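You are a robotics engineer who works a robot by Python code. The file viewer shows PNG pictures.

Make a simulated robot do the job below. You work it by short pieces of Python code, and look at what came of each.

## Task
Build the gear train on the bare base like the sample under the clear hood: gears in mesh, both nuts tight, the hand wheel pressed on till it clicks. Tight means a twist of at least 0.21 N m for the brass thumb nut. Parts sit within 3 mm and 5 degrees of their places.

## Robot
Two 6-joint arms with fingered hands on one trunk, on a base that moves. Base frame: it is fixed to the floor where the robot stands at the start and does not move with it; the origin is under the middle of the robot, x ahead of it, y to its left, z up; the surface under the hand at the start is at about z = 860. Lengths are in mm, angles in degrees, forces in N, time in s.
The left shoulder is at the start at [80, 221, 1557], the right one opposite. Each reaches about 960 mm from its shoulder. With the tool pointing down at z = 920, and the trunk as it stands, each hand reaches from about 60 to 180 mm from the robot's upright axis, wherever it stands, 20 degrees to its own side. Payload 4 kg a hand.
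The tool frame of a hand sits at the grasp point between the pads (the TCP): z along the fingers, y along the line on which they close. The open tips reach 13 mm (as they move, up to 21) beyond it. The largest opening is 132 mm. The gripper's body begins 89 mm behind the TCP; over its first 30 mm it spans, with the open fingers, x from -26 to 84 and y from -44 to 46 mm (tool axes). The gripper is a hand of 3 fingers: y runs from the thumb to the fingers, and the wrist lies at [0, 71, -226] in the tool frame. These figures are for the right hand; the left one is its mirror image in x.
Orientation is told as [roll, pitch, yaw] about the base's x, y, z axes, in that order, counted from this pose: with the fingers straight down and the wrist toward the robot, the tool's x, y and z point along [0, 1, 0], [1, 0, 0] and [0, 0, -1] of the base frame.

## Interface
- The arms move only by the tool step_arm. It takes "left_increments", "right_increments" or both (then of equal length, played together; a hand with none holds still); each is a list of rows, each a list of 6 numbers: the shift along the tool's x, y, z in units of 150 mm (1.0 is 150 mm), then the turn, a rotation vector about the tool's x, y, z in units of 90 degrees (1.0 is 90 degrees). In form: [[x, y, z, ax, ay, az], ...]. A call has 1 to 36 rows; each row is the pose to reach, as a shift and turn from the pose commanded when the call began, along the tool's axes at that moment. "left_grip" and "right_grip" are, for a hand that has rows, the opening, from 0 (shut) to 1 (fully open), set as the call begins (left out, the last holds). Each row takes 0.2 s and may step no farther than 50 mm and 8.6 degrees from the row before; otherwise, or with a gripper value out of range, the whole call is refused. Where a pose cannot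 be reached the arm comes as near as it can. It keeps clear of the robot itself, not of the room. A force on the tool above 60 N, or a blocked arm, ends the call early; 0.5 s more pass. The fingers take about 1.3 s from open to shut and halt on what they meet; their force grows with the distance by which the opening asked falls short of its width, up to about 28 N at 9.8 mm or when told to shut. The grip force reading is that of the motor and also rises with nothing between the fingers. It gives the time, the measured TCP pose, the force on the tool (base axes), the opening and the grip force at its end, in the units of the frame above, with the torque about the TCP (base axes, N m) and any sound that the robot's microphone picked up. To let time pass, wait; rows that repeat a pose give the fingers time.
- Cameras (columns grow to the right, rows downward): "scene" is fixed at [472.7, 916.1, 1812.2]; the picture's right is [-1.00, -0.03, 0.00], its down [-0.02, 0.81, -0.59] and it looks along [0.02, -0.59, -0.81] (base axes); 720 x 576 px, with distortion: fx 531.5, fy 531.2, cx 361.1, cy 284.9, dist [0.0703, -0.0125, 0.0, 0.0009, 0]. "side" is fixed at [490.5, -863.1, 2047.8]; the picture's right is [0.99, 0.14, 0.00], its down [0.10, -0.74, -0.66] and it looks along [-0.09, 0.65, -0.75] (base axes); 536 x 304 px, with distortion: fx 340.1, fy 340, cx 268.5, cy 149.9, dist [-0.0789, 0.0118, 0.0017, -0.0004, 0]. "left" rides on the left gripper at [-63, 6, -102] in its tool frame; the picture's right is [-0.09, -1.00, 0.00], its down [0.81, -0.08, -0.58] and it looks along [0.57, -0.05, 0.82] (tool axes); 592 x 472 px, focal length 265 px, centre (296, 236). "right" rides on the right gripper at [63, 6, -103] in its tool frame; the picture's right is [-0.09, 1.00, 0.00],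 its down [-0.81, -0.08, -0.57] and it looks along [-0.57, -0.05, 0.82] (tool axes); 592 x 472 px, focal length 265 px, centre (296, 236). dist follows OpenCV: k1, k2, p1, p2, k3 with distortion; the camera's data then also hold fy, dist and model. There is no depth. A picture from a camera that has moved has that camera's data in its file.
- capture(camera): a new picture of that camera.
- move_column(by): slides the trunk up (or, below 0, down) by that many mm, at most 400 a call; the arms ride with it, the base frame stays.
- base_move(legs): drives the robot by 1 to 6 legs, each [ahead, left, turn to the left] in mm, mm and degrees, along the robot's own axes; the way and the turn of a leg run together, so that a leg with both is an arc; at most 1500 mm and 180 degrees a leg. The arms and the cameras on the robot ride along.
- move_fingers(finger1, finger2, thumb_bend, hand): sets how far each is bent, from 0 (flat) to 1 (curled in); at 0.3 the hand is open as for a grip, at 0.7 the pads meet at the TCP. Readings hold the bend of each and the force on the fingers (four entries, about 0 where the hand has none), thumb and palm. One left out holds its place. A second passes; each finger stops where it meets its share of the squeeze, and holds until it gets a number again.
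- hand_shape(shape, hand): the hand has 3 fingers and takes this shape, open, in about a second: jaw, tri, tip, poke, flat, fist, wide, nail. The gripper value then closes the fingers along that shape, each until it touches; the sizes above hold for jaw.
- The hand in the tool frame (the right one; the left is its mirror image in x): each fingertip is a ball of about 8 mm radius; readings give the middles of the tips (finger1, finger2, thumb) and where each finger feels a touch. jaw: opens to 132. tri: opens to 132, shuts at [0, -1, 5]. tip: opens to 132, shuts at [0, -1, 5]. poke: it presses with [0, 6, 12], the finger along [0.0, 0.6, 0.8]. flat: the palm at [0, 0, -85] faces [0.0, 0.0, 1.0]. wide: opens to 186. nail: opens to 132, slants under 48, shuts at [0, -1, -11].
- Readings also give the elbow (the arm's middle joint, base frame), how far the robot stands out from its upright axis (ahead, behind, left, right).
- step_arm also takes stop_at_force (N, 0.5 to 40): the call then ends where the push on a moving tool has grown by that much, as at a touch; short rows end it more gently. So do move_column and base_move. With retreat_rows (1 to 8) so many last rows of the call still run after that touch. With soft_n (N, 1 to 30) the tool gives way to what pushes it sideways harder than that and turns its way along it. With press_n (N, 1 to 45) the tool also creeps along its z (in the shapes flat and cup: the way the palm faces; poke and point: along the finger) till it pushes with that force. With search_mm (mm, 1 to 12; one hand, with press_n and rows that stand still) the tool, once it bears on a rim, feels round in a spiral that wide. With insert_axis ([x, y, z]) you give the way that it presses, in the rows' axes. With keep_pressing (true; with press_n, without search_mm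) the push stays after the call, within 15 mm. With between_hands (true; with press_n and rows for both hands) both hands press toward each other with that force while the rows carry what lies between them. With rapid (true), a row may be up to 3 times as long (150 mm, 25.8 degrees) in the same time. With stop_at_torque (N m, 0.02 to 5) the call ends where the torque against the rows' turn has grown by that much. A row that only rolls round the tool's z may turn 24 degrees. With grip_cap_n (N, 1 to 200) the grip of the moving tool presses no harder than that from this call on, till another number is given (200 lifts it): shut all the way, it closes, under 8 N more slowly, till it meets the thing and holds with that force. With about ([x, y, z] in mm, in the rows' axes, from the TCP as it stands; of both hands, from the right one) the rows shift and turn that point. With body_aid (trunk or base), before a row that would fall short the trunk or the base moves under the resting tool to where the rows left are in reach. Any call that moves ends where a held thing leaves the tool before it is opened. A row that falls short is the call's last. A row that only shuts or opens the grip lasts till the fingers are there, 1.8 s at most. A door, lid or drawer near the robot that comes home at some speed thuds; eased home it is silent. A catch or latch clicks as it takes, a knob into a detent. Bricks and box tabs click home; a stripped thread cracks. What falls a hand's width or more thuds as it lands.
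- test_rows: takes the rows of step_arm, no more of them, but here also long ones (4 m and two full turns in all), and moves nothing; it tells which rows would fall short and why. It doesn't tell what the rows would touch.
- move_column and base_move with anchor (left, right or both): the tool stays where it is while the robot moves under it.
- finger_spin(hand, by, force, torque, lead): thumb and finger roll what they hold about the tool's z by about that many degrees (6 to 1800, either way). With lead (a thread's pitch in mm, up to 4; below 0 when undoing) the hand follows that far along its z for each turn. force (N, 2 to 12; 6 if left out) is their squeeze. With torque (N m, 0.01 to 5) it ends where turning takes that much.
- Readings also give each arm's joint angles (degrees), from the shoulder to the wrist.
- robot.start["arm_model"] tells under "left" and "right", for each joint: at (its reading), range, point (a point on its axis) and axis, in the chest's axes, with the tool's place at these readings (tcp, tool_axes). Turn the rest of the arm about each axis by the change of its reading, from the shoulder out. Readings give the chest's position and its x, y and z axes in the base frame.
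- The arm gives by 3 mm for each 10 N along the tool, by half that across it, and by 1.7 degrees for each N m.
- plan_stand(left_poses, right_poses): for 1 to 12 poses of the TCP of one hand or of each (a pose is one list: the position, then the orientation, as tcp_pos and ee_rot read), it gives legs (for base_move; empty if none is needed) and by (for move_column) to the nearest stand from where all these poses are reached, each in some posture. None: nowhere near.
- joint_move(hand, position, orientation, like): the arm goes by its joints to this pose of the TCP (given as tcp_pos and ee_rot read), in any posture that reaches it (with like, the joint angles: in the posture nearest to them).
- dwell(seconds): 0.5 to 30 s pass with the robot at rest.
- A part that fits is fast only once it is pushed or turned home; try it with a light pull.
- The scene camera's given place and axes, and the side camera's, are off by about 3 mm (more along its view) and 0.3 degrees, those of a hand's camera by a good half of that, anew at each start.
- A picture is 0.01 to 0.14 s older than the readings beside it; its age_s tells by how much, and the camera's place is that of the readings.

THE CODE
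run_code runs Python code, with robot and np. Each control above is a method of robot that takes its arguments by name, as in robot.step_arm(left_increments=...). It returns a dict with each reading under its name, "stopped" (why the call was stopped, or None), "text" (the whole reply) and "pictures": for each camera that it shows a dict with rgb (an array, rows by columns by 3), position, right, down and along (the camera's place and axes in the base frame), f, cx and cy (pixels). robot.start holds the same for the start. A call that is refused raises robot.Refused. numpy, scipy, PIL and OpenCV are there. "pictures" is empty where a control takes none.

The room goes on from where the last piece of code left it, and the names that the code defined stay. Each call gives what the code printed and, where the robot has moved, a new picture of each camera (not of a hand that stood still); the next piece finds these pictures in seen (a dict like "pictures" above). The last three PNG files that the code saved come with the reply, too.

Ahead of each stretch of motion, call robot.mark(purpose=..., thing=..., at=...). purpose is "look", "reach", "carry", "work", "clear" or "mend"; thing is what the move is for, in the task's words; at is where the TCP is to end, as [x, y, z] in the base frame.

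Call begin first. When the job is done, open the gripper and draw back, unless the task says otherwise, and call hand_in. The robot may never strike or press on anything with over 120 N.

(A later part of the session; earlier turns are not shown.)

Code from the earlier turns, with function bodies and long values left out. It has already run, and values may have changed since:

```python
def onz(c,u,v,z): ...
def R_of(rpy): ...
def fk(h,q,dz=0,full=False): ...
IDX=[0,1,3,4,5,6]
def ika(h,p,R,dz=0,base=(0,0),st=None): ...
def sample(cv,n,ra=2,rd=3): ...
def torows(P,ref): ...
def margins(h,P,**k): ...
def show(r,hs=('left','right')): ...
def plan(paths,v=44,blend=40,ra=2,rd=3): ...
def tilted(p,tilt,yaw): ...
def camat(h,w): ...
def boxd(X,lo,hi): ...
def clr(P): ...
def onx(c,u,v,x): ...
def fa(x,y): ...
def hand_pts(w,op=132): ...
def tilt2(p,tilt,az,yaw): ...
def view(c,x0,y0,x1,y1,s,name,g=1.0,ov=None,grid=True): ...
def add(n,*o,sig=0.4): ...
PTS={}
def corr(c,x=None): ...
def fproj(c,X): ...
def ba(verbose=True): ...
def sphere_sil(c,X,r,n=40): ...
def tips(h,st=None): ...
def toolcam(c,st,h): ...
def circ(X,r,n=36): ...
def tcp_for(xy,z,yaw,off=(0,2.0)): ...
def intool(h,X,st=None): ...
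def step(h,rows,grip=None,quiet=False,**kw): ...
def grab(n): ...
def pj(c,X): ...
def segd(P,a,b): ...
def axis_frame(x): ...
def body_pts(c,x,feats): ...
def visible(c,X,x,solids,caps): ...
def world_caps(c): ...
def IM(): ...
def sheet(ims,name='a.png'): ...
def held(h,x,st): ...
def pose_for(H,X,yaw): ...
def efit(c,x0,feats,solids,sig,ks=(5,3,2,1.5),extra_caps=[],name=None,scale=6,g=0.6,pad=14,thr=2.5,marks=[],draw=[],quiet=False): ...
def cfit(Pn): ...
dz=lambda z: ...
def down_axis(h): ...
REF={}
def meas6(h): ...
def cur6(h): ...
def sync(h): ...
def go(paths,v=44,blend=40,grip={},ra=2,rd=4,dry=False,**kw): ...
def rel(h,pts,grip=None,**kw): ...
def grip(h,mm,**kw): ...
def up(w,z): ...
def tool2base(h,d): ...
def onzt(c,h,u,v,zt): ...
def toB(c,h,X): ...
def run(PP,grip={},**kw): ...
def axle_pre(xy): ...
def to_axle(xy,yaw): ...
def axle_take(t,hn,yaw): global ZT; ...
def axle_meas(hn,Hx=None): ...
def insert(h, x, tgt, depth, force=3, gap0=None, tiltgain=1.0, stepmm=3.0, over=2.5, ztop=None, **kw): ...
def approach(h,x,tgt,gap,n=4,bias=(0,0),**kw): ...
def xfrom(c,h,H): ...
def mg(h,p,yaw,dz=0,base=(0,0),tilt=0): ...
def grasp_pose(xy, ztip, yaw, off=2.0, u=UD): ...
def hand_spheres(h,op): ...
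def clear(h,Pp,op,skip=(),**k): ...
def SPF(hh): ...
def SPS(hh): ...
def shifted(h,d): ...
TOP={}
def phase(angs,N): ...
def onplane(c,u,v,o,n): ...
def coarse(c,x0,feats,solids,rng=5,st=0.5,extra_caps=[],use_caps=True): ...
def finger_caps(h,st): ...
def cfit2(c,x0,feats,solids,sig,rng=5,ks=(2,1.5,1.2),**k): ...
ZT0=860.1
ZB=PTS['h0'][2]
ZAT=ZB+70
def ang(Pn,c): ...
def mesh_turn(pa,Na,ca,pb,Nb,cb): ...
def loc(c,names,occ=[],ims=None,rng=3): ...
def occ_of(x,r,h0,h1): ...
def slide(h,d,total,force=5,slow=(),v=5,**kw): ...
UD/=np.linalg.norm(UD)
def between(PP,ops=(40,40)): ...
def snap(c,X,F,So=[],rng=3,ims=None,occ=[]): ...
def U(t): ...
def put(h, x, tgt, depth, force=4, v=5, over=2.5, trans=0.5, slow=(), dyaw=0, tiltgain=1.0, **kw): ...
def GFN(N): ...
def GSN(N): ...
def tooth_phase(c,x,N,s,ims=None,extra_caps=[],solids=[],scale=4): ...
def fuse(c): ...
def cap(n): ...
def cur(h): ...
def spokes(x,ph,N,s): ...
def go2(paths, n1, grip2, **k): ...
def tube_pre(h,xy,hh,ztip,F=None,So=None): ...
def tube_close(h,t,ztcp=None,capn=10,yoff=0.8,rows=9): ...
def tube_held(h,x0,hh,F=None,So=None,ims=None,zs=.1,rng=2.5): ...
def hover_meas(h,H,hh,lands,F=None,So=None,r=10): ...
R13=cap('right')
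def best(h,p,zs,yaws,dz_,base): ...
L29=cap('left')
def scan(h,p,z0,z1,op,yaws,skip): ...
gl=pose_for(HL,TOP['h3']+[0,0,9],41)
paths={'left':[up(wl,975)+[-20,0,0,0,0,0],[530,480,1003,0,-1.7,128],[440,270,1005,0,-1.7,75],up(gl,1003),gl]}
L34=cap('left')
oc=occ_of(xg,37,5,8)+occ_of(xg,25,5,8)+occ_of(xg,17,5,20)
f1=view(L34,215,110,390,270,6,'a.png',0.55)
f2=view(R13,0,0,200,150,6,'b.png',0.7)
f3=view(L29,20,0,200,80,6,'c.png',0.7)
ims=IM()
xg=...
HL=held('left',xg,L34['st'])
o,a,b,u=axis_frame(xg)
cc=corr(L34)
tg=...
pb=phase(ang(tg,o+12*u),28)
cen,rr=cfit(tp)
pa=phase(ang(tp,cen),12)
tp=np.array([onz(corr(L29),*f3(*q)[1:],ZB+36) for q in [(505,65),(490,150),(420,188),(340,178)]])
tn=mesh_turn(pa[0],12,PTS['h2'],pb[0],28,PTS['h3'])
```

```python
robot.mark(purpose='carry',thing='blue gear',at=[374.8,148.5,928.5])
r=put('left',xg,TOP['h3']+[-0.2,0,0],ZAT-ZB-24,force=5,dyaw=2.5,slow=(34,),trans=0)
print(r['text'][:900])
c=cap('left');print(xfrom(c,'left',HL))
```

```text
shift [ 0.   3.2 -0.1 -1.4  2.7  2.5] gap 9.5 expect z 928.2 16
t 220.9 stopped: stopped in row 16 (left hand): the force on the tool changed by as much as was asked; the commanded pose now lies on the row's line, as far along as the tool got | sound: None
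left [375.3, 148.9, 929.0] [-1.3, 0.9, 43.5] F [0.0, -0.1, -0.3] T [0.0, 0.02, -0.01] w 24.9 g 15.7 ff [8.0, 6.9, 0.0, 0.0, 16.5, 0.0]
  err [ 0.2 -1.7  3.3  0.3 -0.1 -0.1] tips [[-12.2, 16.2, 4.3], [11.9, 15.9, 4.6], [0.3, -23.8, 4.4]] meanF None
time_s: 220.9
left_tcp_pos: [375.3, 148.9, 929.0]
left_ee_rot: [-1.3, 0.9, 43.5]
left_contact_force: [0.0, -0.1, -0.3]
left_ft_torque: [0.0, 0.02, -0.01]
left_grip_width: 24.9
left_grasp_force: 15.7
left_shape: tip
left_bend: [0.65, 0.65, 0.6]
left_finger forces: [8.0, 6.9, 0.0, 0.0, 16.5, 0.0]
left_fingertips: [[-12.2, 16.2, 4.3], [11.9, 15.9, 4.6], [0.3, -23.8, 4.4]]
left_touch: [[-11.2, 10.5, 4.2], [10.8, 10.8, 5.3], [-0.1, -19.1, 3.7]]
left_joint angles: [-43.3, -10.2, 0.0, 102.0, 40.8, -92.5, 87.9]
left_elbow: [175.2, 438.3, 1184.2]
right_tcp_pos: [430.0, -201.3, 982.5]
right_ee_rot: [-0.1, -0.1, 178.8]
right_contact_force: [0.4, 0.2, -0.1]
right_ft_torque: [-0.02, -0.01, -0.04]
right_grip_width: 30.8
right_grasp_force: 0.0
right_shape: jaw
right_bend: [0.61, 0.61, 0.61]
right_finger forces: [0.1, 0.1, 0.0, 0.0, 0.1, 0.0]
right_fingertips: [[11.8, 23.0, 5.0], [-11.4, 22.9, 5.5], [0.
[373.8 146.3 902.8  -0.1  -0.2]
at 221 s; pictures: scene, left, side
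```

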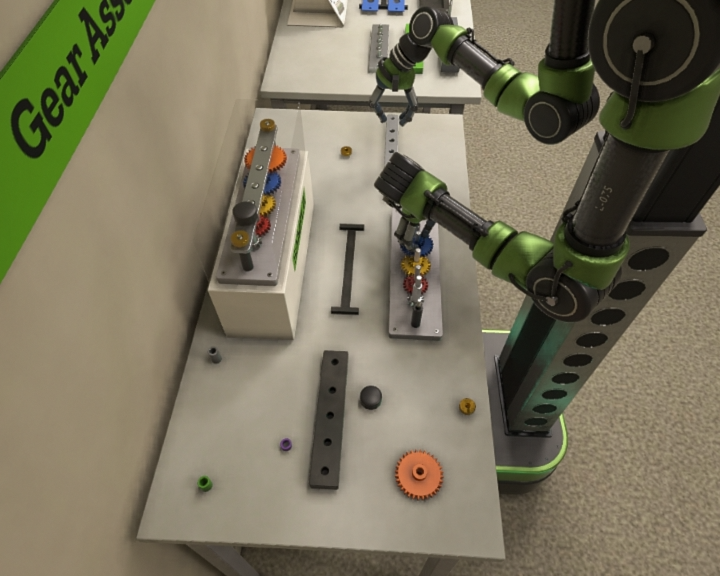

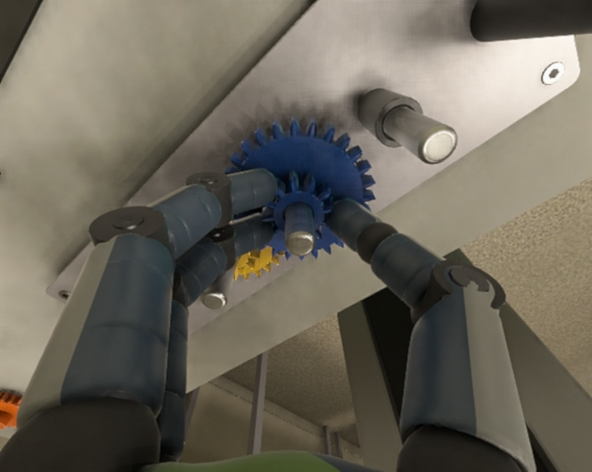

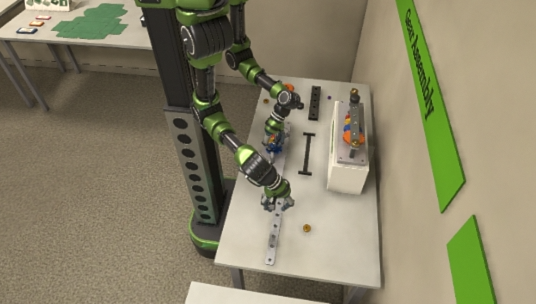

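```python
L35=c;ims=IM()
xb=efit(c,xfrom(c,'left',HL),GFN(28),GSN(28),[2,2,1,2,2],ks=(3,2,1.5),name=ims,scale=4,pad=20)
off=loc(c,['h3','h4'],[],ims)
pb=tooth_phase(c,xb,28,12,ims,solids=GSN(28)[:1]);pbp=tooth_phase(c,xb,12,24,ims)
sheet(ims)
scan('left',[382.2,636.2],887,960,45,[130,140,150,160,170],())
scan('left',[373.5,91.7],941,1000,45,[40,50,60,80,90,100,110],('h4',))
```

```text
fit [374.18, 146.35, 903.13, -0.7, 0.84] n 166 med res px 0.52
   h3 [-1.81, 1.0]
   h4 [-0.51, -0.48]
  phase 1.12 quality 0.39
  phase -3.66 quality 0.43
130 [16, 6] 70 left clearance {'table': 14.6}
140 [21, 12] 78 left clearance {'table': 14.6}
150 [27, 18] 85 left clearance {'table': 14.6}
160 [34, 24] 93 left clearance {'table': 14.6}
170 [40, 31] 101 left clearance {'table': 14.6}
40 [22, 14] 94 left clearance {'h3': 14.7}
50 [28, 20] 103 left clearance {'h3': 8.2, 'studR': 22.6, 'pil2': 20.8}
60 [34, 26] 111 left clearance {'h3': 3.1, 'studR': 14.9, 'pil2': 14.8}
80 [40, 34] 131 left clearance {'h3': 1.5, 'studR': 1.9, 'pil2': 7.2}
90 [29, 25] 142 left clearance {'h3': 4.3, 'studR': 0.1, 'pil2': 6.5}
100 [17, 14] 154 left clearance {'h3': 1.0, 'studR': 3.4, 'pil2': 7.8}
110 [3, 2] 168 left clearance {'h3': 1.0, 'studR': 9.8, 'pil2': 11.3}
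at 221 s; pictures: none, as the robot has not moved
```

```python
w0=cur6('left');print(w0,meas6('left'))
wp=grasp_pose([382.2,636.2],912,150,off=-2,u=U(0.0)) if callable(U) else None
print(wp, UD)
a=np.r_[374.8,148,1003,0,0,44.]
b=np.r_[378,400,1003,0,0,105.]
cc_=np.r_[wp[:2],965,wp[3:]]
PP=go({'left':[a,b,cc_,wp]},dry=True,blend=25)
print(np.round(PP['left'],1))
```

```text
[375.3 148.9 929.   -1.3   0.9  43.5] [374.9 148.6 929.2  -1.3   0.9  43.5]
[380.5 637.2 916.5   0.    0.  150. ] [ 0.   0.1 -1. ]
left 20 margins [20, 17, 13, 16, 18, 19, 19, 18, 16, 16, 16, 15, 13, 12, 13, 14, 16, 19, 21, 22]
[[ 375.2  148.7  943.1   -1.1    0.7   43.6]
 [ 375.   148.4  971.3   -0.6    0.4   43.8]
 [ 375.   162.8 1003.     0.     0.    47.6]
 [ 375.4  193.  1003.     0.     0.    54.9]
 [ 375.8  223.1 1003.     0.     0.    62.2]
 [ 376.1  253.3 1003.     0.     0.    69.5]
 [ 376.5  283.4 1003.     0.     0.    76.8]
 [ 376.9  313.6 1003.     0.     0.    84.1]
 [ 377.3  343.7 1003.     0.     0.    91.4]
 [ 377.7  373.9 1003.     0.     0.    98.7]
 [ 378.1  405.6 1001.8    0.     0.   106. ]
 [ 378.5  443.6  996.     0.     0.   113.3]
 [ 378.9  482.1  989.8    0.     0.   120.6]
 [ 379.3  520.6  983.7    0.     0.   127.9]
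 [ 379.7  559.   977.5    0.     0.   135.2]
 [ 380.1  597.5  971.4    0.     0.   142.5]
 [ 380.4  628.2  964.7    0.     0.   148.3]
 [ 380.5  637.1  941.9    0.     0.   150. ]
 [ 380.5  637.2  925.     0.     0.   150. ]
 [ 380.5  637.2  916.5    0.     0.   150. ]]
at 221 s; pictures: none, as the robot has not moved
```

```python
robot.mark(purpose='clear',thing='blue gear',at=[374.8,148,1003])
r=grip('left',44)
robot.mark(purpose='reach',thing='orange gear',at=[380.5,637.2,886.5])
wp[2]=910
r=go({'left':[a,b,cc_,wp]},blend=25)
c=cap('left');L36=c
```

```text
t 223.2 stopped: None | sound: None
left [375.9, 149.7, 928.4] [-1.3, 0.9, 43.5] F [1.2, 0.5, 0.2] T [0.02, 0.02, 0.0] w 45.1 g 0.0 ff [0.0, 0.5, 0.0, 0.0, 0.2, 0.0]
  err [ 0.6  0.8 -0.6  0.   0.   0. ] tips [[-12.0, 28.8, 4.8], [12.7, 30.6, 5.3], [0.3, -31.8, 4.0]] meanF [0.11, 0.02, 0.53]
t 226.0 stopped: None | sound: None
left [375.8, 398.4, 1001.9] [0.1, 0.2, 103.8] F [-0.1, 0.2, 0.1] T [0.0, 0.01, 0.0] w 45.3 g 0.1 ff [0.1, 0.1, 0.1, 0.0, 0.1, 0.0]
  err [  -4.7 -238.8   91.9    0.1    0.2  -46.2] tips [[-12.0, 28.8, 4.8], [12.7, 30.6, 5.3], [0.3, -31.8, 4.0]] meanF None
at 226 s; pictures: scene, left, side
```

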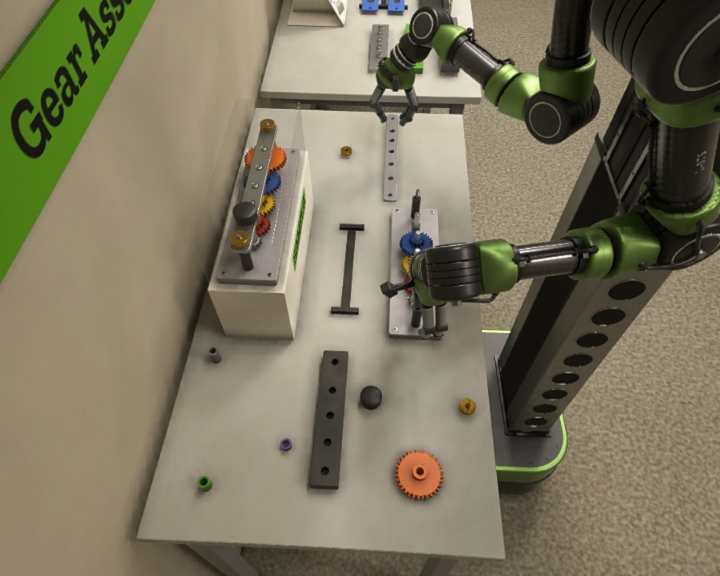

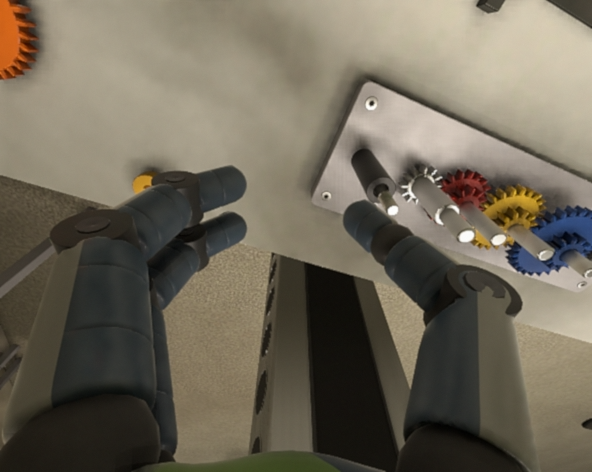

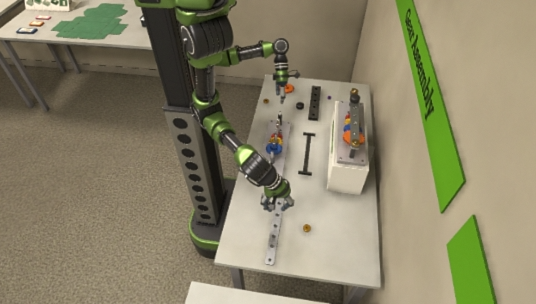

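```python
sync('left');print(REF['left'])
def trows(PP):
    r=robot.test_rows(**{h+'_increments':torows(Pp,cur6(h)) for h,Pp in PP.items()});return r['text']
_go=go
def go(paths,v=44,blend=40,grip={},ra=2,rd=4,dry=False,**kw):
    PP=_go(paths,v,blend,grip,ra,rd,dry=True);t=trows(PP);print('test:',t[:400])
    if dry: return PP
    if 'short' in t or 'would' in t: raise RuntimeError('not reachable')
    return run(PP,grip,**kw)
for bx in (400,420,440):
    b=np.r_[bx,480,995,0,0,118.]
    PP=go({'left':[b,cc_,wp]},dry=True,blend=40)
```

```text
[ 376.2  398.3 1002.9    0.1    0.2  103.9]
left 11 margins [16, 14, 13, 12, 12, 13, 14, 17, 20, 22, 23]
test: left hand would fall short: row 1, 2, 3, 4, 5, 6, 7, 8, 9, 10, 11 (row 1: the arm would meet the robot's body; short by 13.0 mm and 2.0 degrees; another posture of the arm reaches the last pose; with body_aid the robot looks for a place from which the rows are in reach)
left fingertips at the last pose, as now bent (base frame): [[363.0, 662.0, 903.0], [350.0, 642.0, 903.0], [409.0, 621.0, 905.0]]
left 11 margins [16, 15, 14, 13, 13, 14, 15, 17, 20, 22, 23]
test: left hand would fall short: row 1, 2, 3, 4, 5, 6, 7, 8, 9, 10, 11 (row 1: the arm would meet the robot's body; short by 13.0 mm and 2.0 degrees; another posture of the arm reaches the last pose; with body_aid the robot looks for a place from which the rows are in reach)
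left fingertips at the last pose, as now bent (base frame): [[363.0, 662.0, 903.0], [350.0, 642.0, 903.0], [409.0, 621.0, 905.0]]
left 11 margins [16, 15, 14, 14, 14, 15, 15, 17, 20, 22, 23]
test: left hand would fall short: row 1, 2, 3, 4, 5, 6, 7, 8, 9, 10, 11 (row 1: the arm would meet the robot's body; short by 14.0 mm and 2.0 degrees; another posture of the arm reaches the last pose; with body_aid the robot looks for a place from which the rows are in reach)
left fingertips at the last pose, as now bent (base frame): [[363.0, 662.0, 903.0], [350.0, 642.0, 903.0], [409.0, 621.0, 905.0]]
at 226 s; pictures: scene, side
```

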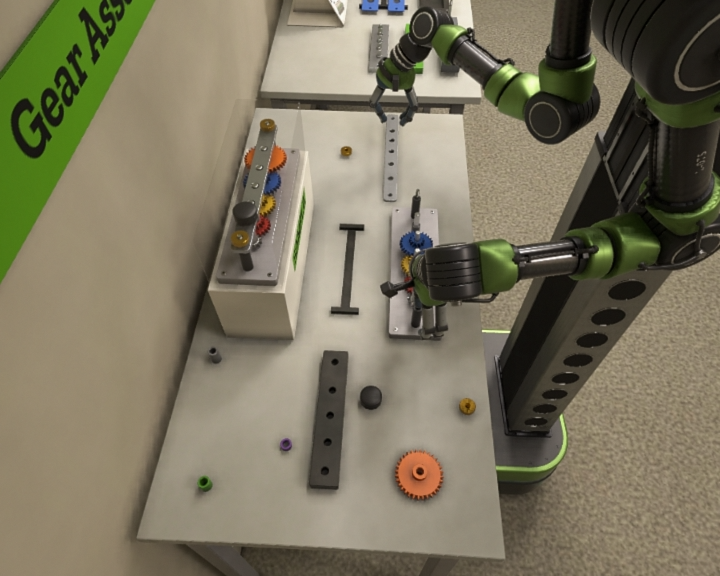

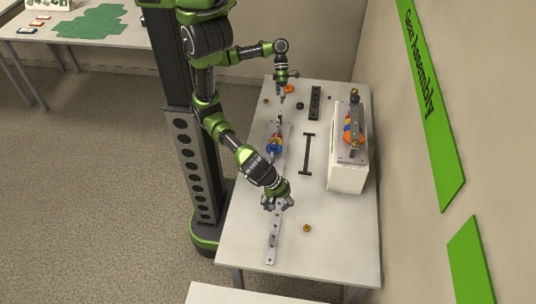

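```python
def elb(h,Pp):
    out=[]
    for w in Pp:
        s=ika(h,w[:3],R_of(w[3:]))
        out.append(np.round(fk(h,s[0][0],full=True)[2][3]).astype(int).tolist() if s else None)
    return out
print(elb('left',[cur6('left'),wp,cc_]))
for p in ([wp],[np.r_[wp[:2],886.5,wp[3:]]]):
    print(trows({'left':p})[:300])
for b in ([440,420,995,0,0,112.],[480,450,990,0,0,115.],[480,450,990,0,0,130.]):
    b=np.array(b);PP=go({'left':[b,np.r_[430,610,950,0,0,145],wp]},dry=True,blend=60);print(elb('left',PP['left']))
```

```text
[[26, 370, 1221], [165, 364, 1185], [164, 361, 1185]]
left hand would fall short: row 1 (row 1: the arm would meet the robot's body; short by 257.0 mm and 46.0 degrees; another posture of the arm reaches the last pose; with body_aid the robot looks for a place from which the rows are in reach)
left fingertips at the last pose, as now bent (base frame):
left hand would fall short: row 1 (row 1: the arm would meet the robot's body; short by 266.0 mm and 46.0 degrees; another posture of the arm reaches the last pose; with body_aid the robot looks for a place from which the rows are in reach)
left fingertips at the last pose, as now bent (base frame):
left 11 margins [17, 18, 19, 19, 19, 20, 21, 22, 23, 23, 23]
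test: left hand would fall short: row 2, 3, 4, 5, 6, 7, 8, 9, 10, 11 (row 2: the arm would meet the robot's body; short by 16.0 mm and 2.0 degrees; another posture of the arm reaches the last pose; with body_aid the robot looks for a place from which the rows are in reach)
left fingertips at the last pose, as now bent (base frame): [[363.0, 662.0, 903.0], [350.0, 642.0, 903.0], [409.0, 621.0, 905.0]]
[[36, 373, 1216], [58, 377, 1206], [83, 374, 1198], [98, 364, 1195], [115, 359, 1192], [134, 361, 1189], [150, 367, 1186], [158, 368, 1185], [161, 366, 1185], [164, 365, 1185], [165, 364, 1185]]
left 11 margins [17, 17, 18, 19, 20, 20, 21, 22, 23, 23, 23]
test: left hand would fall short: row 2, 3, 4, 5, 6, 7, 8, 9, 10, 11 (row 2: the arm would meet the robot's body; short by 26.0 mm and 2.0 degrees; another posture of the arm reaches the last pose; with body_aid the robot looks for a place from which the rows are in reach)
left fingertips at the last pose, as now bent (base frame): [[363.0, 662.0, 903.0], [350.0, 642.0, 903.0], [409.0, 621.0, 905.0]]
[[38, 371, 1215], [63, 376, 1205], [99, 384, 1193], [122, 385, 1188], [129, 376, 1187], [139, 371, 1186], [151, 371, 1185], [157, 369, 1185], [161, 366, 1185], [164, 365, 1185], [165, 364, 1185]]
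left 12 margins [17, 18, 21, 24, 27, 26, 24, 23, 23, 23, 23, 23]
test: left hand would fall short: row 1, 2, 3, 4, 5, 6, 7, 8, 9, 10, 11, 12 (row 1: the arm would meet the robot's body; short by 7.0 mm and 1.0 degrees; another posture of the arm reaches the last pose; with body_aid the robot looks for a place from which the rows are in reach)
left fingertips at the last pose, as now bent (base frame): [[363.0, 662.0, 903.0], [350.0, 642.0, 903.0], [409.0, 621.0, 905.
[[33, 370, 1218], [48, 372, 1211], [71, 377, 1202], [92, 382, 1195], [109, 378, 1191], [120, 370, 1190], [135, 367, 1188], [149, 368, 1185], [157, 368, 1185], [161, 366, 1185], [164, 365, 1185], [165, 364, 1185]]
at 226 s; pictures: scene, side
```

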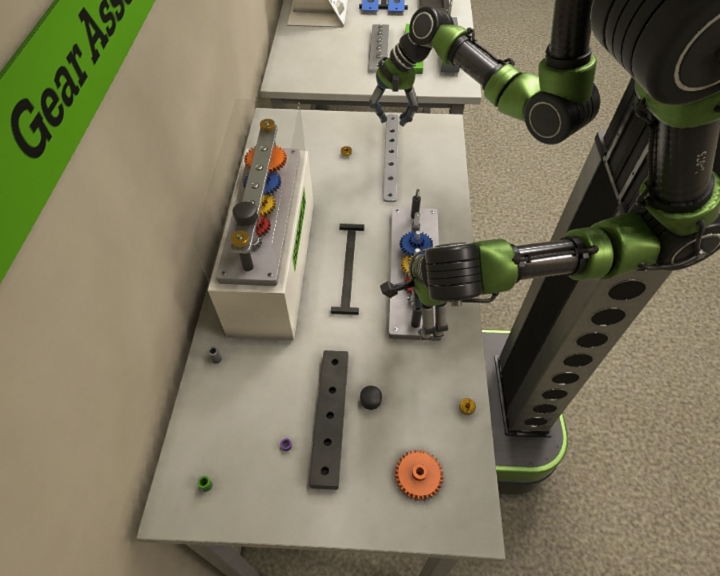

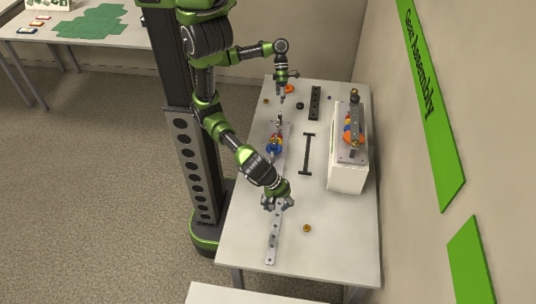

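```python
import re
def probe(h,way,v=20,blend=5):
    PP=plan({h:way},v,blend,1,1)
    while len(PP[h])>36: v*=1.2;PP=plan({h:way},v,blend,1,1)
    t=trows(PP);m=re.search(r'short: row (\d+)',t)
    def info(w):
        s=ika(h,w[:3],R_of(w[3:]));q=s[0][0];pts=fk(h,q,full=True)[2];return np.round(w[[0,1,2,5]]).tolist(),np.round(q[IDX]).tolist(),np.round(pts[3]).tolist()
    if m:
        i=int(m.group(1))-1;print('blocked at',info(PP[h][i]),re.search(r'\(row \d+: ([^;]*;[^;)]*)',t).group(1))
    else: print('ok to',info(PP[h][-1]))
w0=cur6('left')
for d in ([150,0,0,0],[150,40,0,0],[150,80,0,0],[150,150,0,0],[0,0,-80,0],[0,50,0,0],[0,0,0,20],[0,0,0,-10]):
    probe('left',[w0+np.r_[d[:3],0,0,d[3]]],v=8)
print()
for x in (480,520,560,600):
    probe('left',[np.r_[x,398,1000,0,0,104],np.r_[x,636,960,0,0,140],wp])
```

```text
ok to ([526.0, 398.0, 1003.0, 104.0], [9.0, -9.0, 114.0, 41.0, -98.0, 104.0], [170.0, 415.0, 1181.0])
ok to ([526.0, 438.0, 1003.0, 104.0], [16.0, -8.0, 113.0, 41.0, -102.0, 99.0], [178.0, 414.0, 1180.0])
blocked at ([393.0, 407.0, 1003.0, 104.0], [17.0, -30.0, 129.0, 41.0, -100.0, 94.0], [45.0, 372.0, 1212.0]) the arm would meet the robot's body; short by 5.0 mm and 0.0 degrees
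blocked at ([379.0, 401.0, 1003.0, 104.0], [17.0, -32.0, 130.0, 41.0, -98.0, 93.0], [30.0, 369.0, 1220.0]) the arm would meet the robot's body; short by 4.0 mm and 0.0 degrees
blocked at ([376.0, 398.0, 992.0, 104.0], [16.0, -33.0, 129.0, 40.0, -96.0, 92.0], [26.0, 370.0, 1221.0]) the arm would meet the robot's body; short by 6.0 mm and 0.0 degrees
blocked at ([376.0, 402.0, 1003.0, 104.0], [17.0, -33.0, 131.0, 41.0, -98.0, 93.0], [28.0, 367.0, 1221.0]) the arm would meet the robot's body; short by 4.0 mm and 0.0 degrees
blocked at ([376.0, 398.0, 1003.0, 107.0], [16.0, -34.0, 131.0, 40.0, -95.0, 96.0], [22.0, 369.0, 1223.0]) the arm would meet the robot's body; short by 1.0 mm and 3.0 degrees
ok to ([376.0, 398.0, 1003.0, 94.0], [16.0, -31.0, 130.0, 41.0, -104.0, 87.0], [37.0, 375.0, 1215.0])

ok to ([380.0, 637.0, 910.0, 150.0], [64.0, -15.0, 103.0, 40.0, -91.0, 86.0], [165.0, 364.0, 1185.0])
ok to ([380.0, 637.0, 910.0, 150.0], [64.0, -15.0, 103.0, 40.0, -91.0, 86.0], [165.0, 364.0, 1185.0])
ok to ([380.0, 637.0, 910.0, 150.0], [64.0, -15.0, 103.0, 40.0, -91.0, 86.0], [165.0, 364.0, 1185.0])
ok to ([380.0, 637.0, 910.0, 150.0], [64.0, -15.0, 103.0, 40.0, -91.0, 86.0], [165.0, 364.0, 1185.0])
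at 226 s; pictures: scene, side
```

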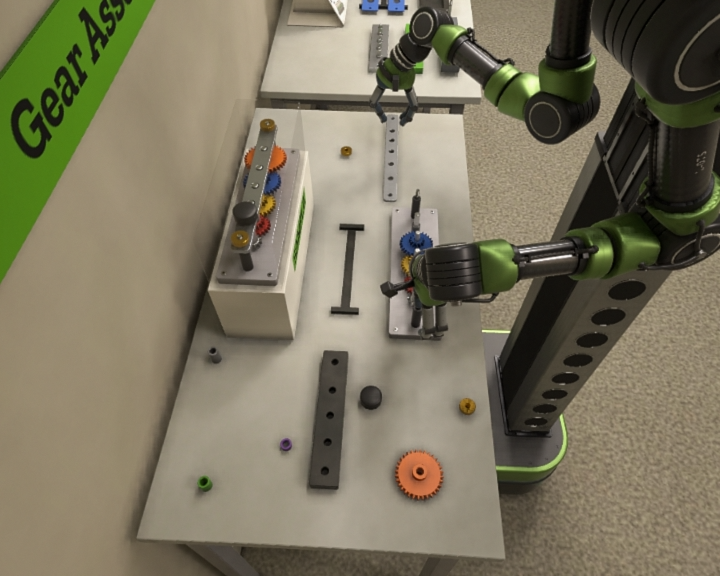

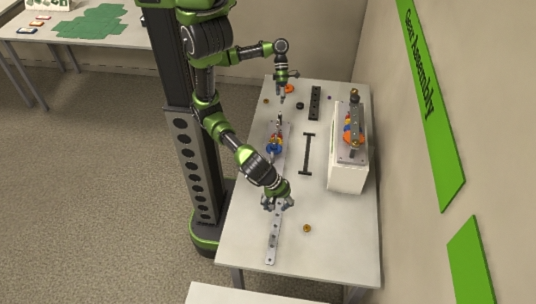

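```python
way=[np.r_[470,415,995,0,0,108],np.r_[465,570,960,0,0,136],np.r_[wp[:2],935,wp[3:]],wp]
PP=go({'left':way},dry=True,blend=45);clear('left',PP['left'],45)
t=trows(PP)
if 'short' not in t:
    r=run(PP);c=cap('left');L36=c
```

```text
left 12 margins [17, 17, 18, 18, 19, 20, 21, 21, 21, 21, 22, 23]
test: every row is in reach
left fingertips at the last pose, as now bent (base frame): [[363.0, 662.0, 903.0], [350.0, 642.0, 903.0], [409.0, 621.0, 905.0]]
left clearance {}
t 228.9 stopped: None | sound: None
left [381.9, 637.6, 907.6] [0.0, 0.0, 150.0] F [-0.7, 0.2, 0.2] T [-0.01, 0.02, 0.02] w 45.3 g 0.0 ff [0.1, 0.0, 0.1, 0.0, 0.0, 0.0]
  err [ 1.4  0.4 -2.4  0.   0.   0. ] tips [[-12.0, 28.8, 4.8], [12.7, 30.6, 5.3], [0.3, -31.8, 4.0]] meanF None
at 229 s; pictures: scene, left, side
```

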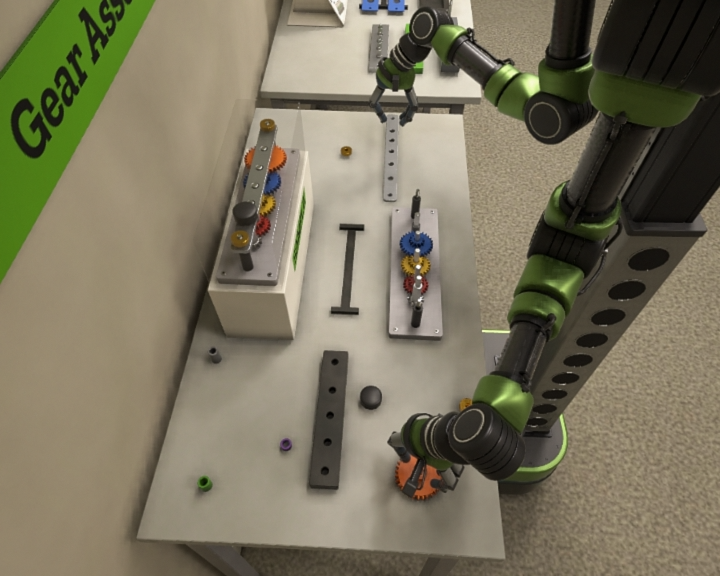

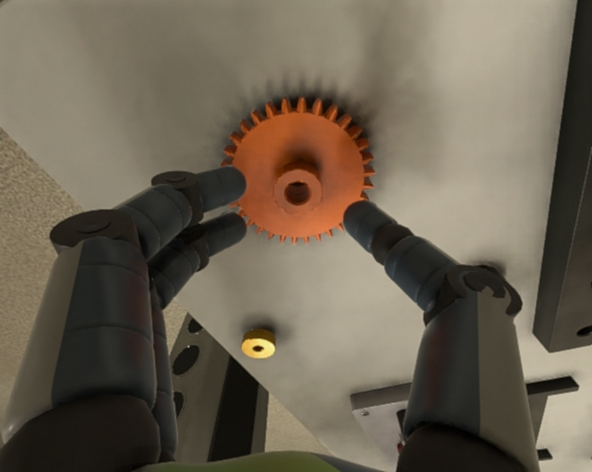

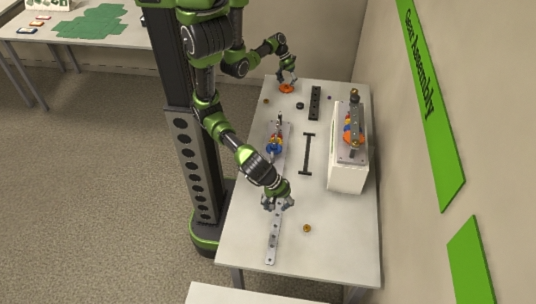

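```python
OF=[('c',24,7.1),('c',24,13.0,60),('c',12,36.5,128),('c',23,6.2)]
OS=[(12,24,12.6,6.4),(0,12,36.3,6.4)]
ims=IM()
xo=cfit2(c,np.r_[382.2,636.2,ZT0,0,0],OF,OS,[3,3,1,.1,.1],rng=4,name=ims,scale=5,pad=20)
sheet(ims)
print(intool('left',xo[:3]+[0,0,22],c['st']))
m=view(c,215,310,300,375,10,'nut.png',0.8)
m2=view(c,255,145,340,230,10,'hub.png',0.8)
```

```text
fit [382.6, 637.67, 859.39, -0.01, -0.02] n 220 med res px 0.37
[-0.5 -1.6 25.7]
at 229 s; pictures: a.png, nut.png, hub.png
```

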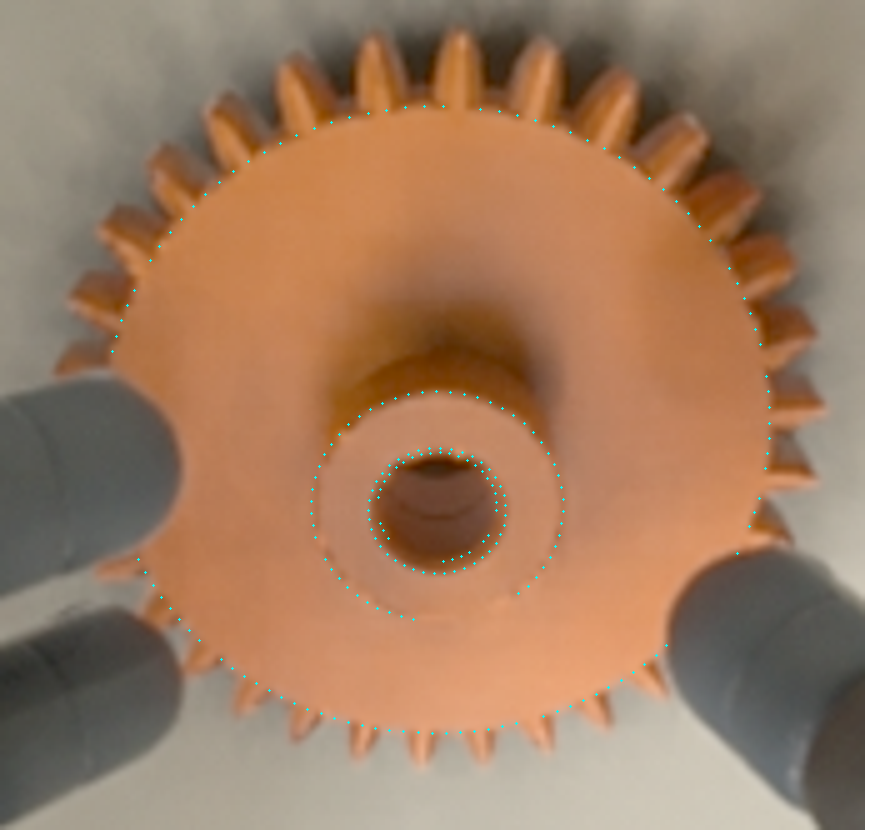

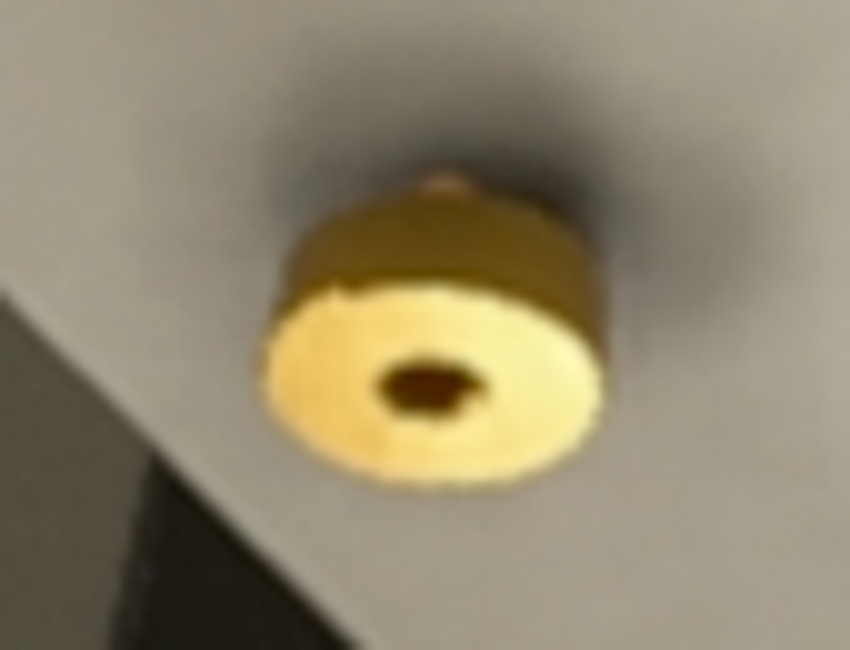

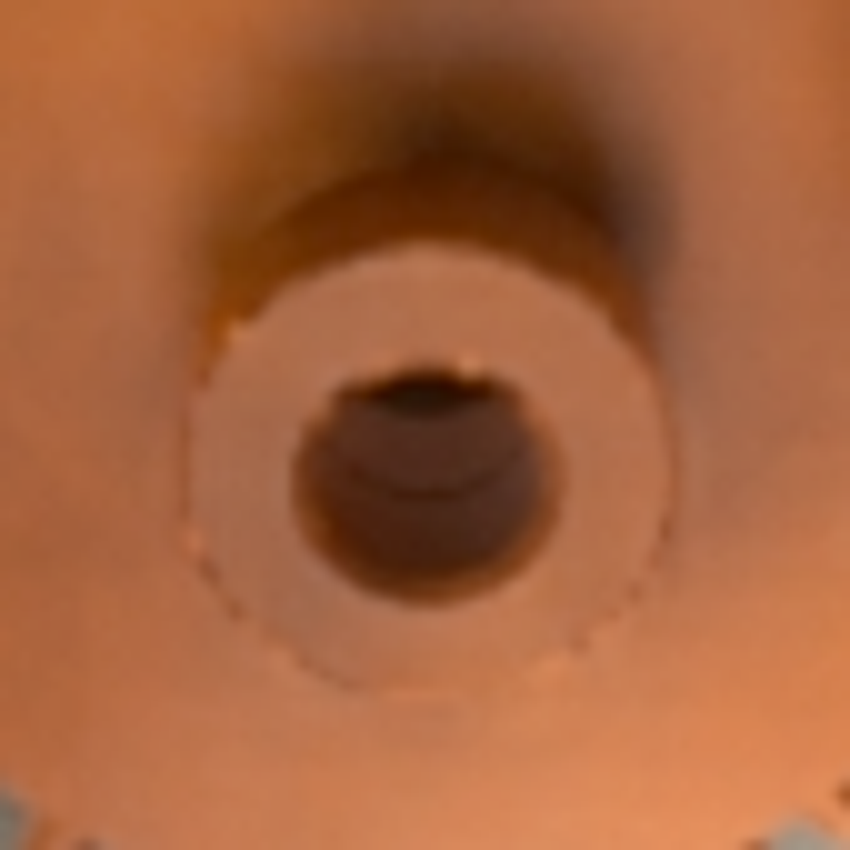

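```python
sync('left');w0=cur6('left');w=shifted('left',[-0.5,0.4,0]);w[2]=886.3;print(w0,w)
r=run({'left':[w0+(w-w0)*t for t in (0.4,0.8,1,1)]},stop_at_force=6)
r=run({'left':[w]*7},{'left':0},grip_cap_n=18);print(r.get('left_touch'))
c=cap('left');L37=c;ims=IM()
xo=efit(c,xo,OF,OS,[2,2,1,2,2],ks=(4,3,2,1.5),name=ims,scale=4,pad=20);HL=held('left',xo,c['st']);print(HL[0],np.round(HL[1],3).tolist())
po=tooth_phase(c,xo,32,12,ims,solids=OS[:1]);sheet(ims)
```

```text
[381.  638.  907.   -0.1   0.  150. ] [380.9 638.6 886.3  -0.1   0.  150. ]
t 230.1 stopped: None | sound: None
left [380.7, 637.8, 887.8] [0.0, 0.0, 150.0] F [0.3, -0.2, -0.2] T [0.02, 0.02, 0.01] w 45.3 g 0.1 ff [0.1, 0.0, 0.0, 0.1, 0.0, 0.0]
  err [-0.2 -0.8  1.5  0.1 -0.  -0. ] tips [[-12.0, 28.8, 4.8], [12.7, 30.6, 5.3], [0.3, -31.8, 4.0]] meanF None
t 232.7 stopped: None | sound: None
left [380.7, 638.1, 887.4] [0.0, 0.0, 150.0] F [0.2, -0.3, -0.3] T [0.02, 0.01, 0.04] w 19.5 g 12.5 ff [5.4, 5.8, 0.0, 0.1, 10.7, 0.0]
  err [-0.2 -0.5  1.1  0.1 -0.  -0. ] tips [[-12.3, 13.6, 4.7], [11.1, 14.9, 4.9], [-0.7, -17.5, 3.4]] meanF [-0.04, 0.34, 0.03]
[[-8.7, 8.4, 5.5], [8.5, 9.9, 3.7], [-1.6, -12.0, 2.5]]
  fit [381.32, 637.49, 860.88, -1.93, -0.34] n 193 med res px 0.29
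[ 0.7 -0.2 26.7] [0.021, 0.026, -0.999]
  phase 1.69 quality 0.54
at 233 s; pictures: scene, left, side, a.png
```

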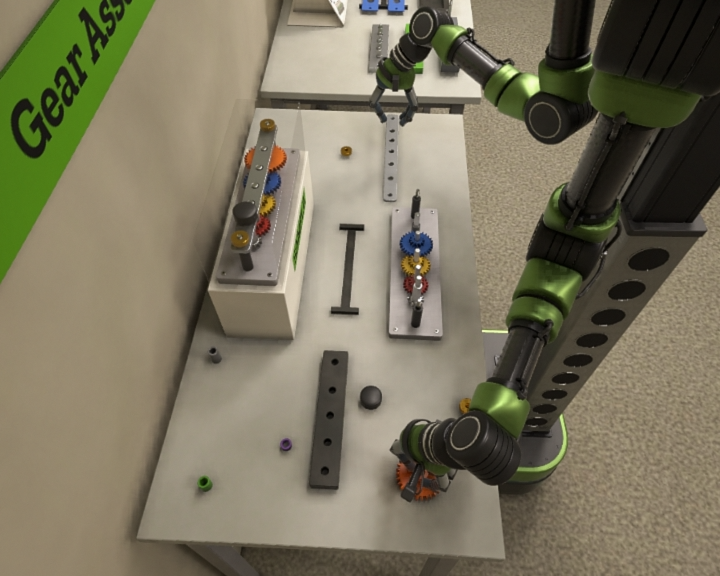

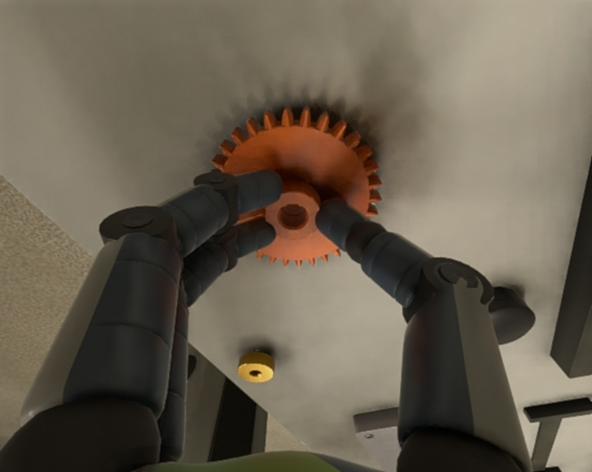

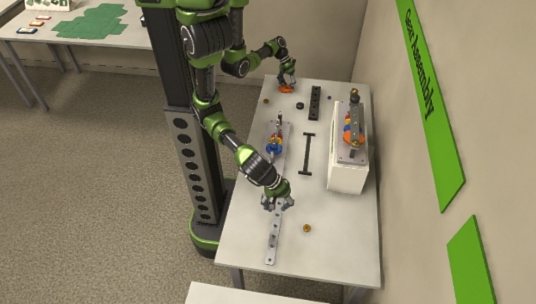

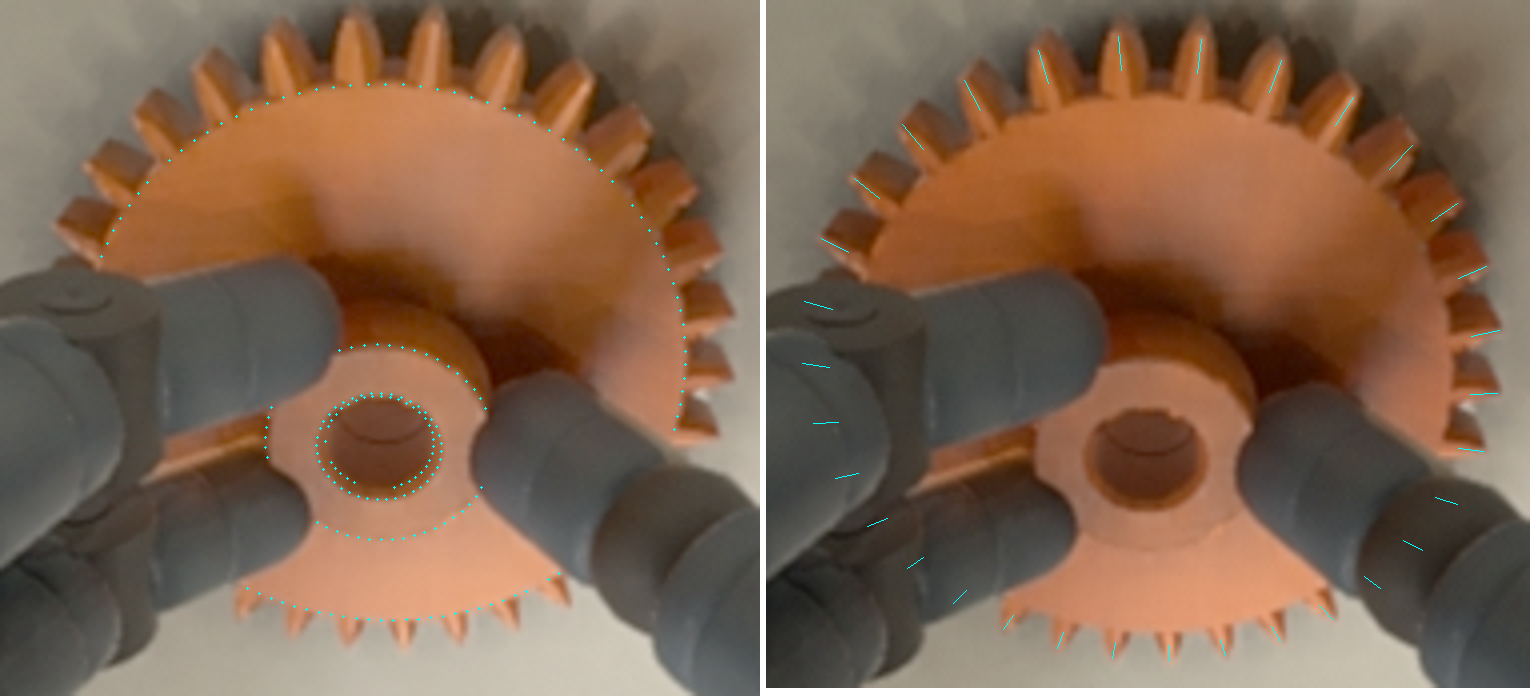

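```python
pbp=-3.5
y0=42.;tn=mesh_turn(pbp,12,PTS['h3'] if 'h3' in PTS else TOP['h3'],po+(y0-150),32,TOP['h4']);print('turn',tn)
yaw=y0+tn
wh=pose_for(HL,[373.5,91.7,959],yaw);print(wh)
w0=cur6('left')
way=[w0+dz(35),np.r_[470,540,975,0,0,132],np.r_[475,380,1000,0,0,100],np.r_[440,170,1003,0,0,58],np.r_[wh[:2],1001,wh[3:]],wh]
PP=go({'left':way},dry=True,blend=50,ra=3,rd=5);print(np.round(PP['left'],0));print(elb('left',PP['left']))
```

```text
turn -1.3429557163468808
[373.9  90.4 985.6   1.2  -1.5  40.6]
left 21 margins [25, 23, 21, 21, 21, 20, 19, 18, 17, 17, 17, 17, 17, 16, 15, 15, 14, 14, 14, 15, 16]
test: every row is in reach
left fingertips at the last pose, as now bent (base frame): [[394.0, 90.0, 981.0], [379.0, 109.0, 981.0], [362.0, 78.0, 982.0]]
[[ 381.  638.  897.   -0.    0.  150.]
 [ 386.  632.  916.   -0.    0.  149.]
 [ 403.  614.  935.   -0.    0.  146.]
 [ 429.  586.  950.   -0.    0.  140.]
 [ 454.  557.  965.   -0.    0.  135.]
 [ 469.  521.  977.   -0.    0.  128.]
 [ 472.  486.  984.    0.    0.  121.]
 [ 473.  450.  989.    0.    0.  114.]
 [ 474.  414.  995.    0.    0.  107.]
 [ 473.  378.  999.    0.    0.  100.]
 [ 469.  343. 1001.    0.    0.   93.]
 [ 463.  307. 1001.    0.    0.   85.]
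 [ 457.  271. 1002.    0.    0.   78.]
 [ 451.  236. 1002.    0.    0.   71.]
 [ 445.  200. 1003.    0.   -0.   64.]
 [ 432.  165. 1003.    0.   -0.   57.]
 [ 413.  138. 1002.    0.   -1.   51.]
 [ 395.  116. 1002.    1.   -1.   46.]
 [ 382.  101.  999.    1.   -1.   43.]
 [ 375.   92.  992.    1.   -1.   41.]
 [ 374.   90.  986.    1.   -1.   41.]]
[[168, 366, 1185], [165, 363, 1185], [158, 361, 1186], [149, 365, 1187], [145, 374, 1186], [139, 381, 1186], [128, 384, 1188], [120, 390, 1189], [117, 400, 1189], [118, 411, 1188], [121, 420, 1187], [128, 429, 1186], [141, 434, 1184], [157, 434, 1182], [176, 428, 1181], [192, 420, 1180], [200, 413, 1180], [206, 406, 1181], [210, 400, 1181], [212, 396, 1181], [212, 396, 1181]]
at 233 s; pictures: scene, side
```

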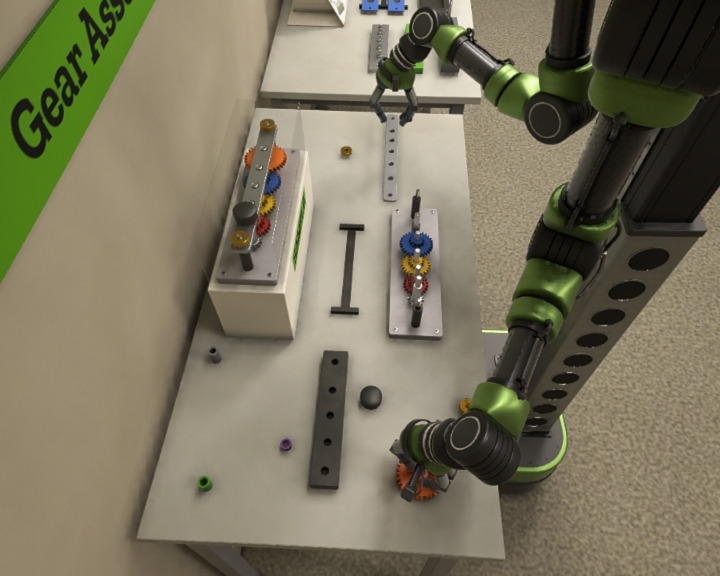

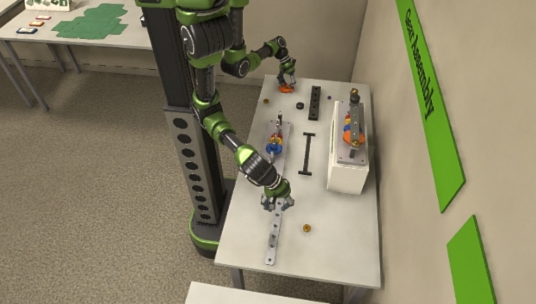

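```python
robot.mark(purpose='carry',thing='orange gear',at=[374,90.4,941])
r=rel('left',[[0,0,3],[0,0,8],[0,0,14]])
c=cap('left');x1=efit(c,xfrom(c,'left',HL),OF,OS,[2,2,1,2,2],ks=(4,3,2,1.5));H1=held('left',x1,c['st']);print(H1[0],np.round(H1[1],3).tolist())
if abs(H1[0][2]-HL[0][2])<1.5 and np.linalg.norm(H1[1]-HL[1])<0.06:
    HL=H1;wh=pose_for(HL,[373.5,91.7,959],yaw)
    way=[cur6('left')+dz(25),np.r_[470,540,975,0,0,132],np.r_[475,380,1000,0,0,100],np.r_[440,170,1003,0,0,58],np.r_[wh[:2],1001,wh[3:]],wh]
    r=go({'left':way},blend=50,ra=3,rd=5,v=40)
    c=cap('left');L38=c
```

```text
t 233.9 stopped: None | sound: None
left [382.8, 637.5, 901.4] [0.0, 0.0, 150.0] F [0.0, 0.9, 0.3] T [0.05, 0.0, 0.0] w 18.7 g 18.1 ff [7.0, 8.1, 0.0, 0.0, 14.4, 0.0]
  err [ 2.  -0.9  0.7  0.  -0.  -0. ] tips [[-12.3, 13.6, 4.7], [11.1, 14.9, 4.9], [-0.7, -17.5, 3.4]] meanF None
  fit [382.03, 637.64, 874.41, -2.65, -0.17] n 196 med res px 0.30
[ 0.5 -0.3 26.4] [0.025, 0.039, -0.999]
left 22 margins [23, 22, 21, 21, 21, 20, 19, 18, 18, 17, 17, 17, 17, 17, 16, 15, 15, 14, 14, 14, 15, 16]
test: every row is in reach
left fingertips at the last pose, as now bent (base frame): [[393.0, 91.0, 980.0], [378.0, 109.0, 981.0], [361.0, 79.0, 981.0]]
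t 238.8 stopped: None | sound: None
left [374.5, 89.5, 984.5] [1.3, -2.4, 40.9] F [0.0, 0.0, -0.6] T [0.01, 0.0, 0.01] w 19.2 g 18.2 ff [8.3, 9.2, 0.0, 0.0, 15.7, 0.0]
  err [ 0.8 -0.9 -0.9 -0.1 -0.2  0.3] tips [[-12.3, 13.6, 4.7], [11.9, 15.2, 3.8], [-0.7, -17.5, 3.4]] meanF None
at 239 s; pictures: scene, left, side
```

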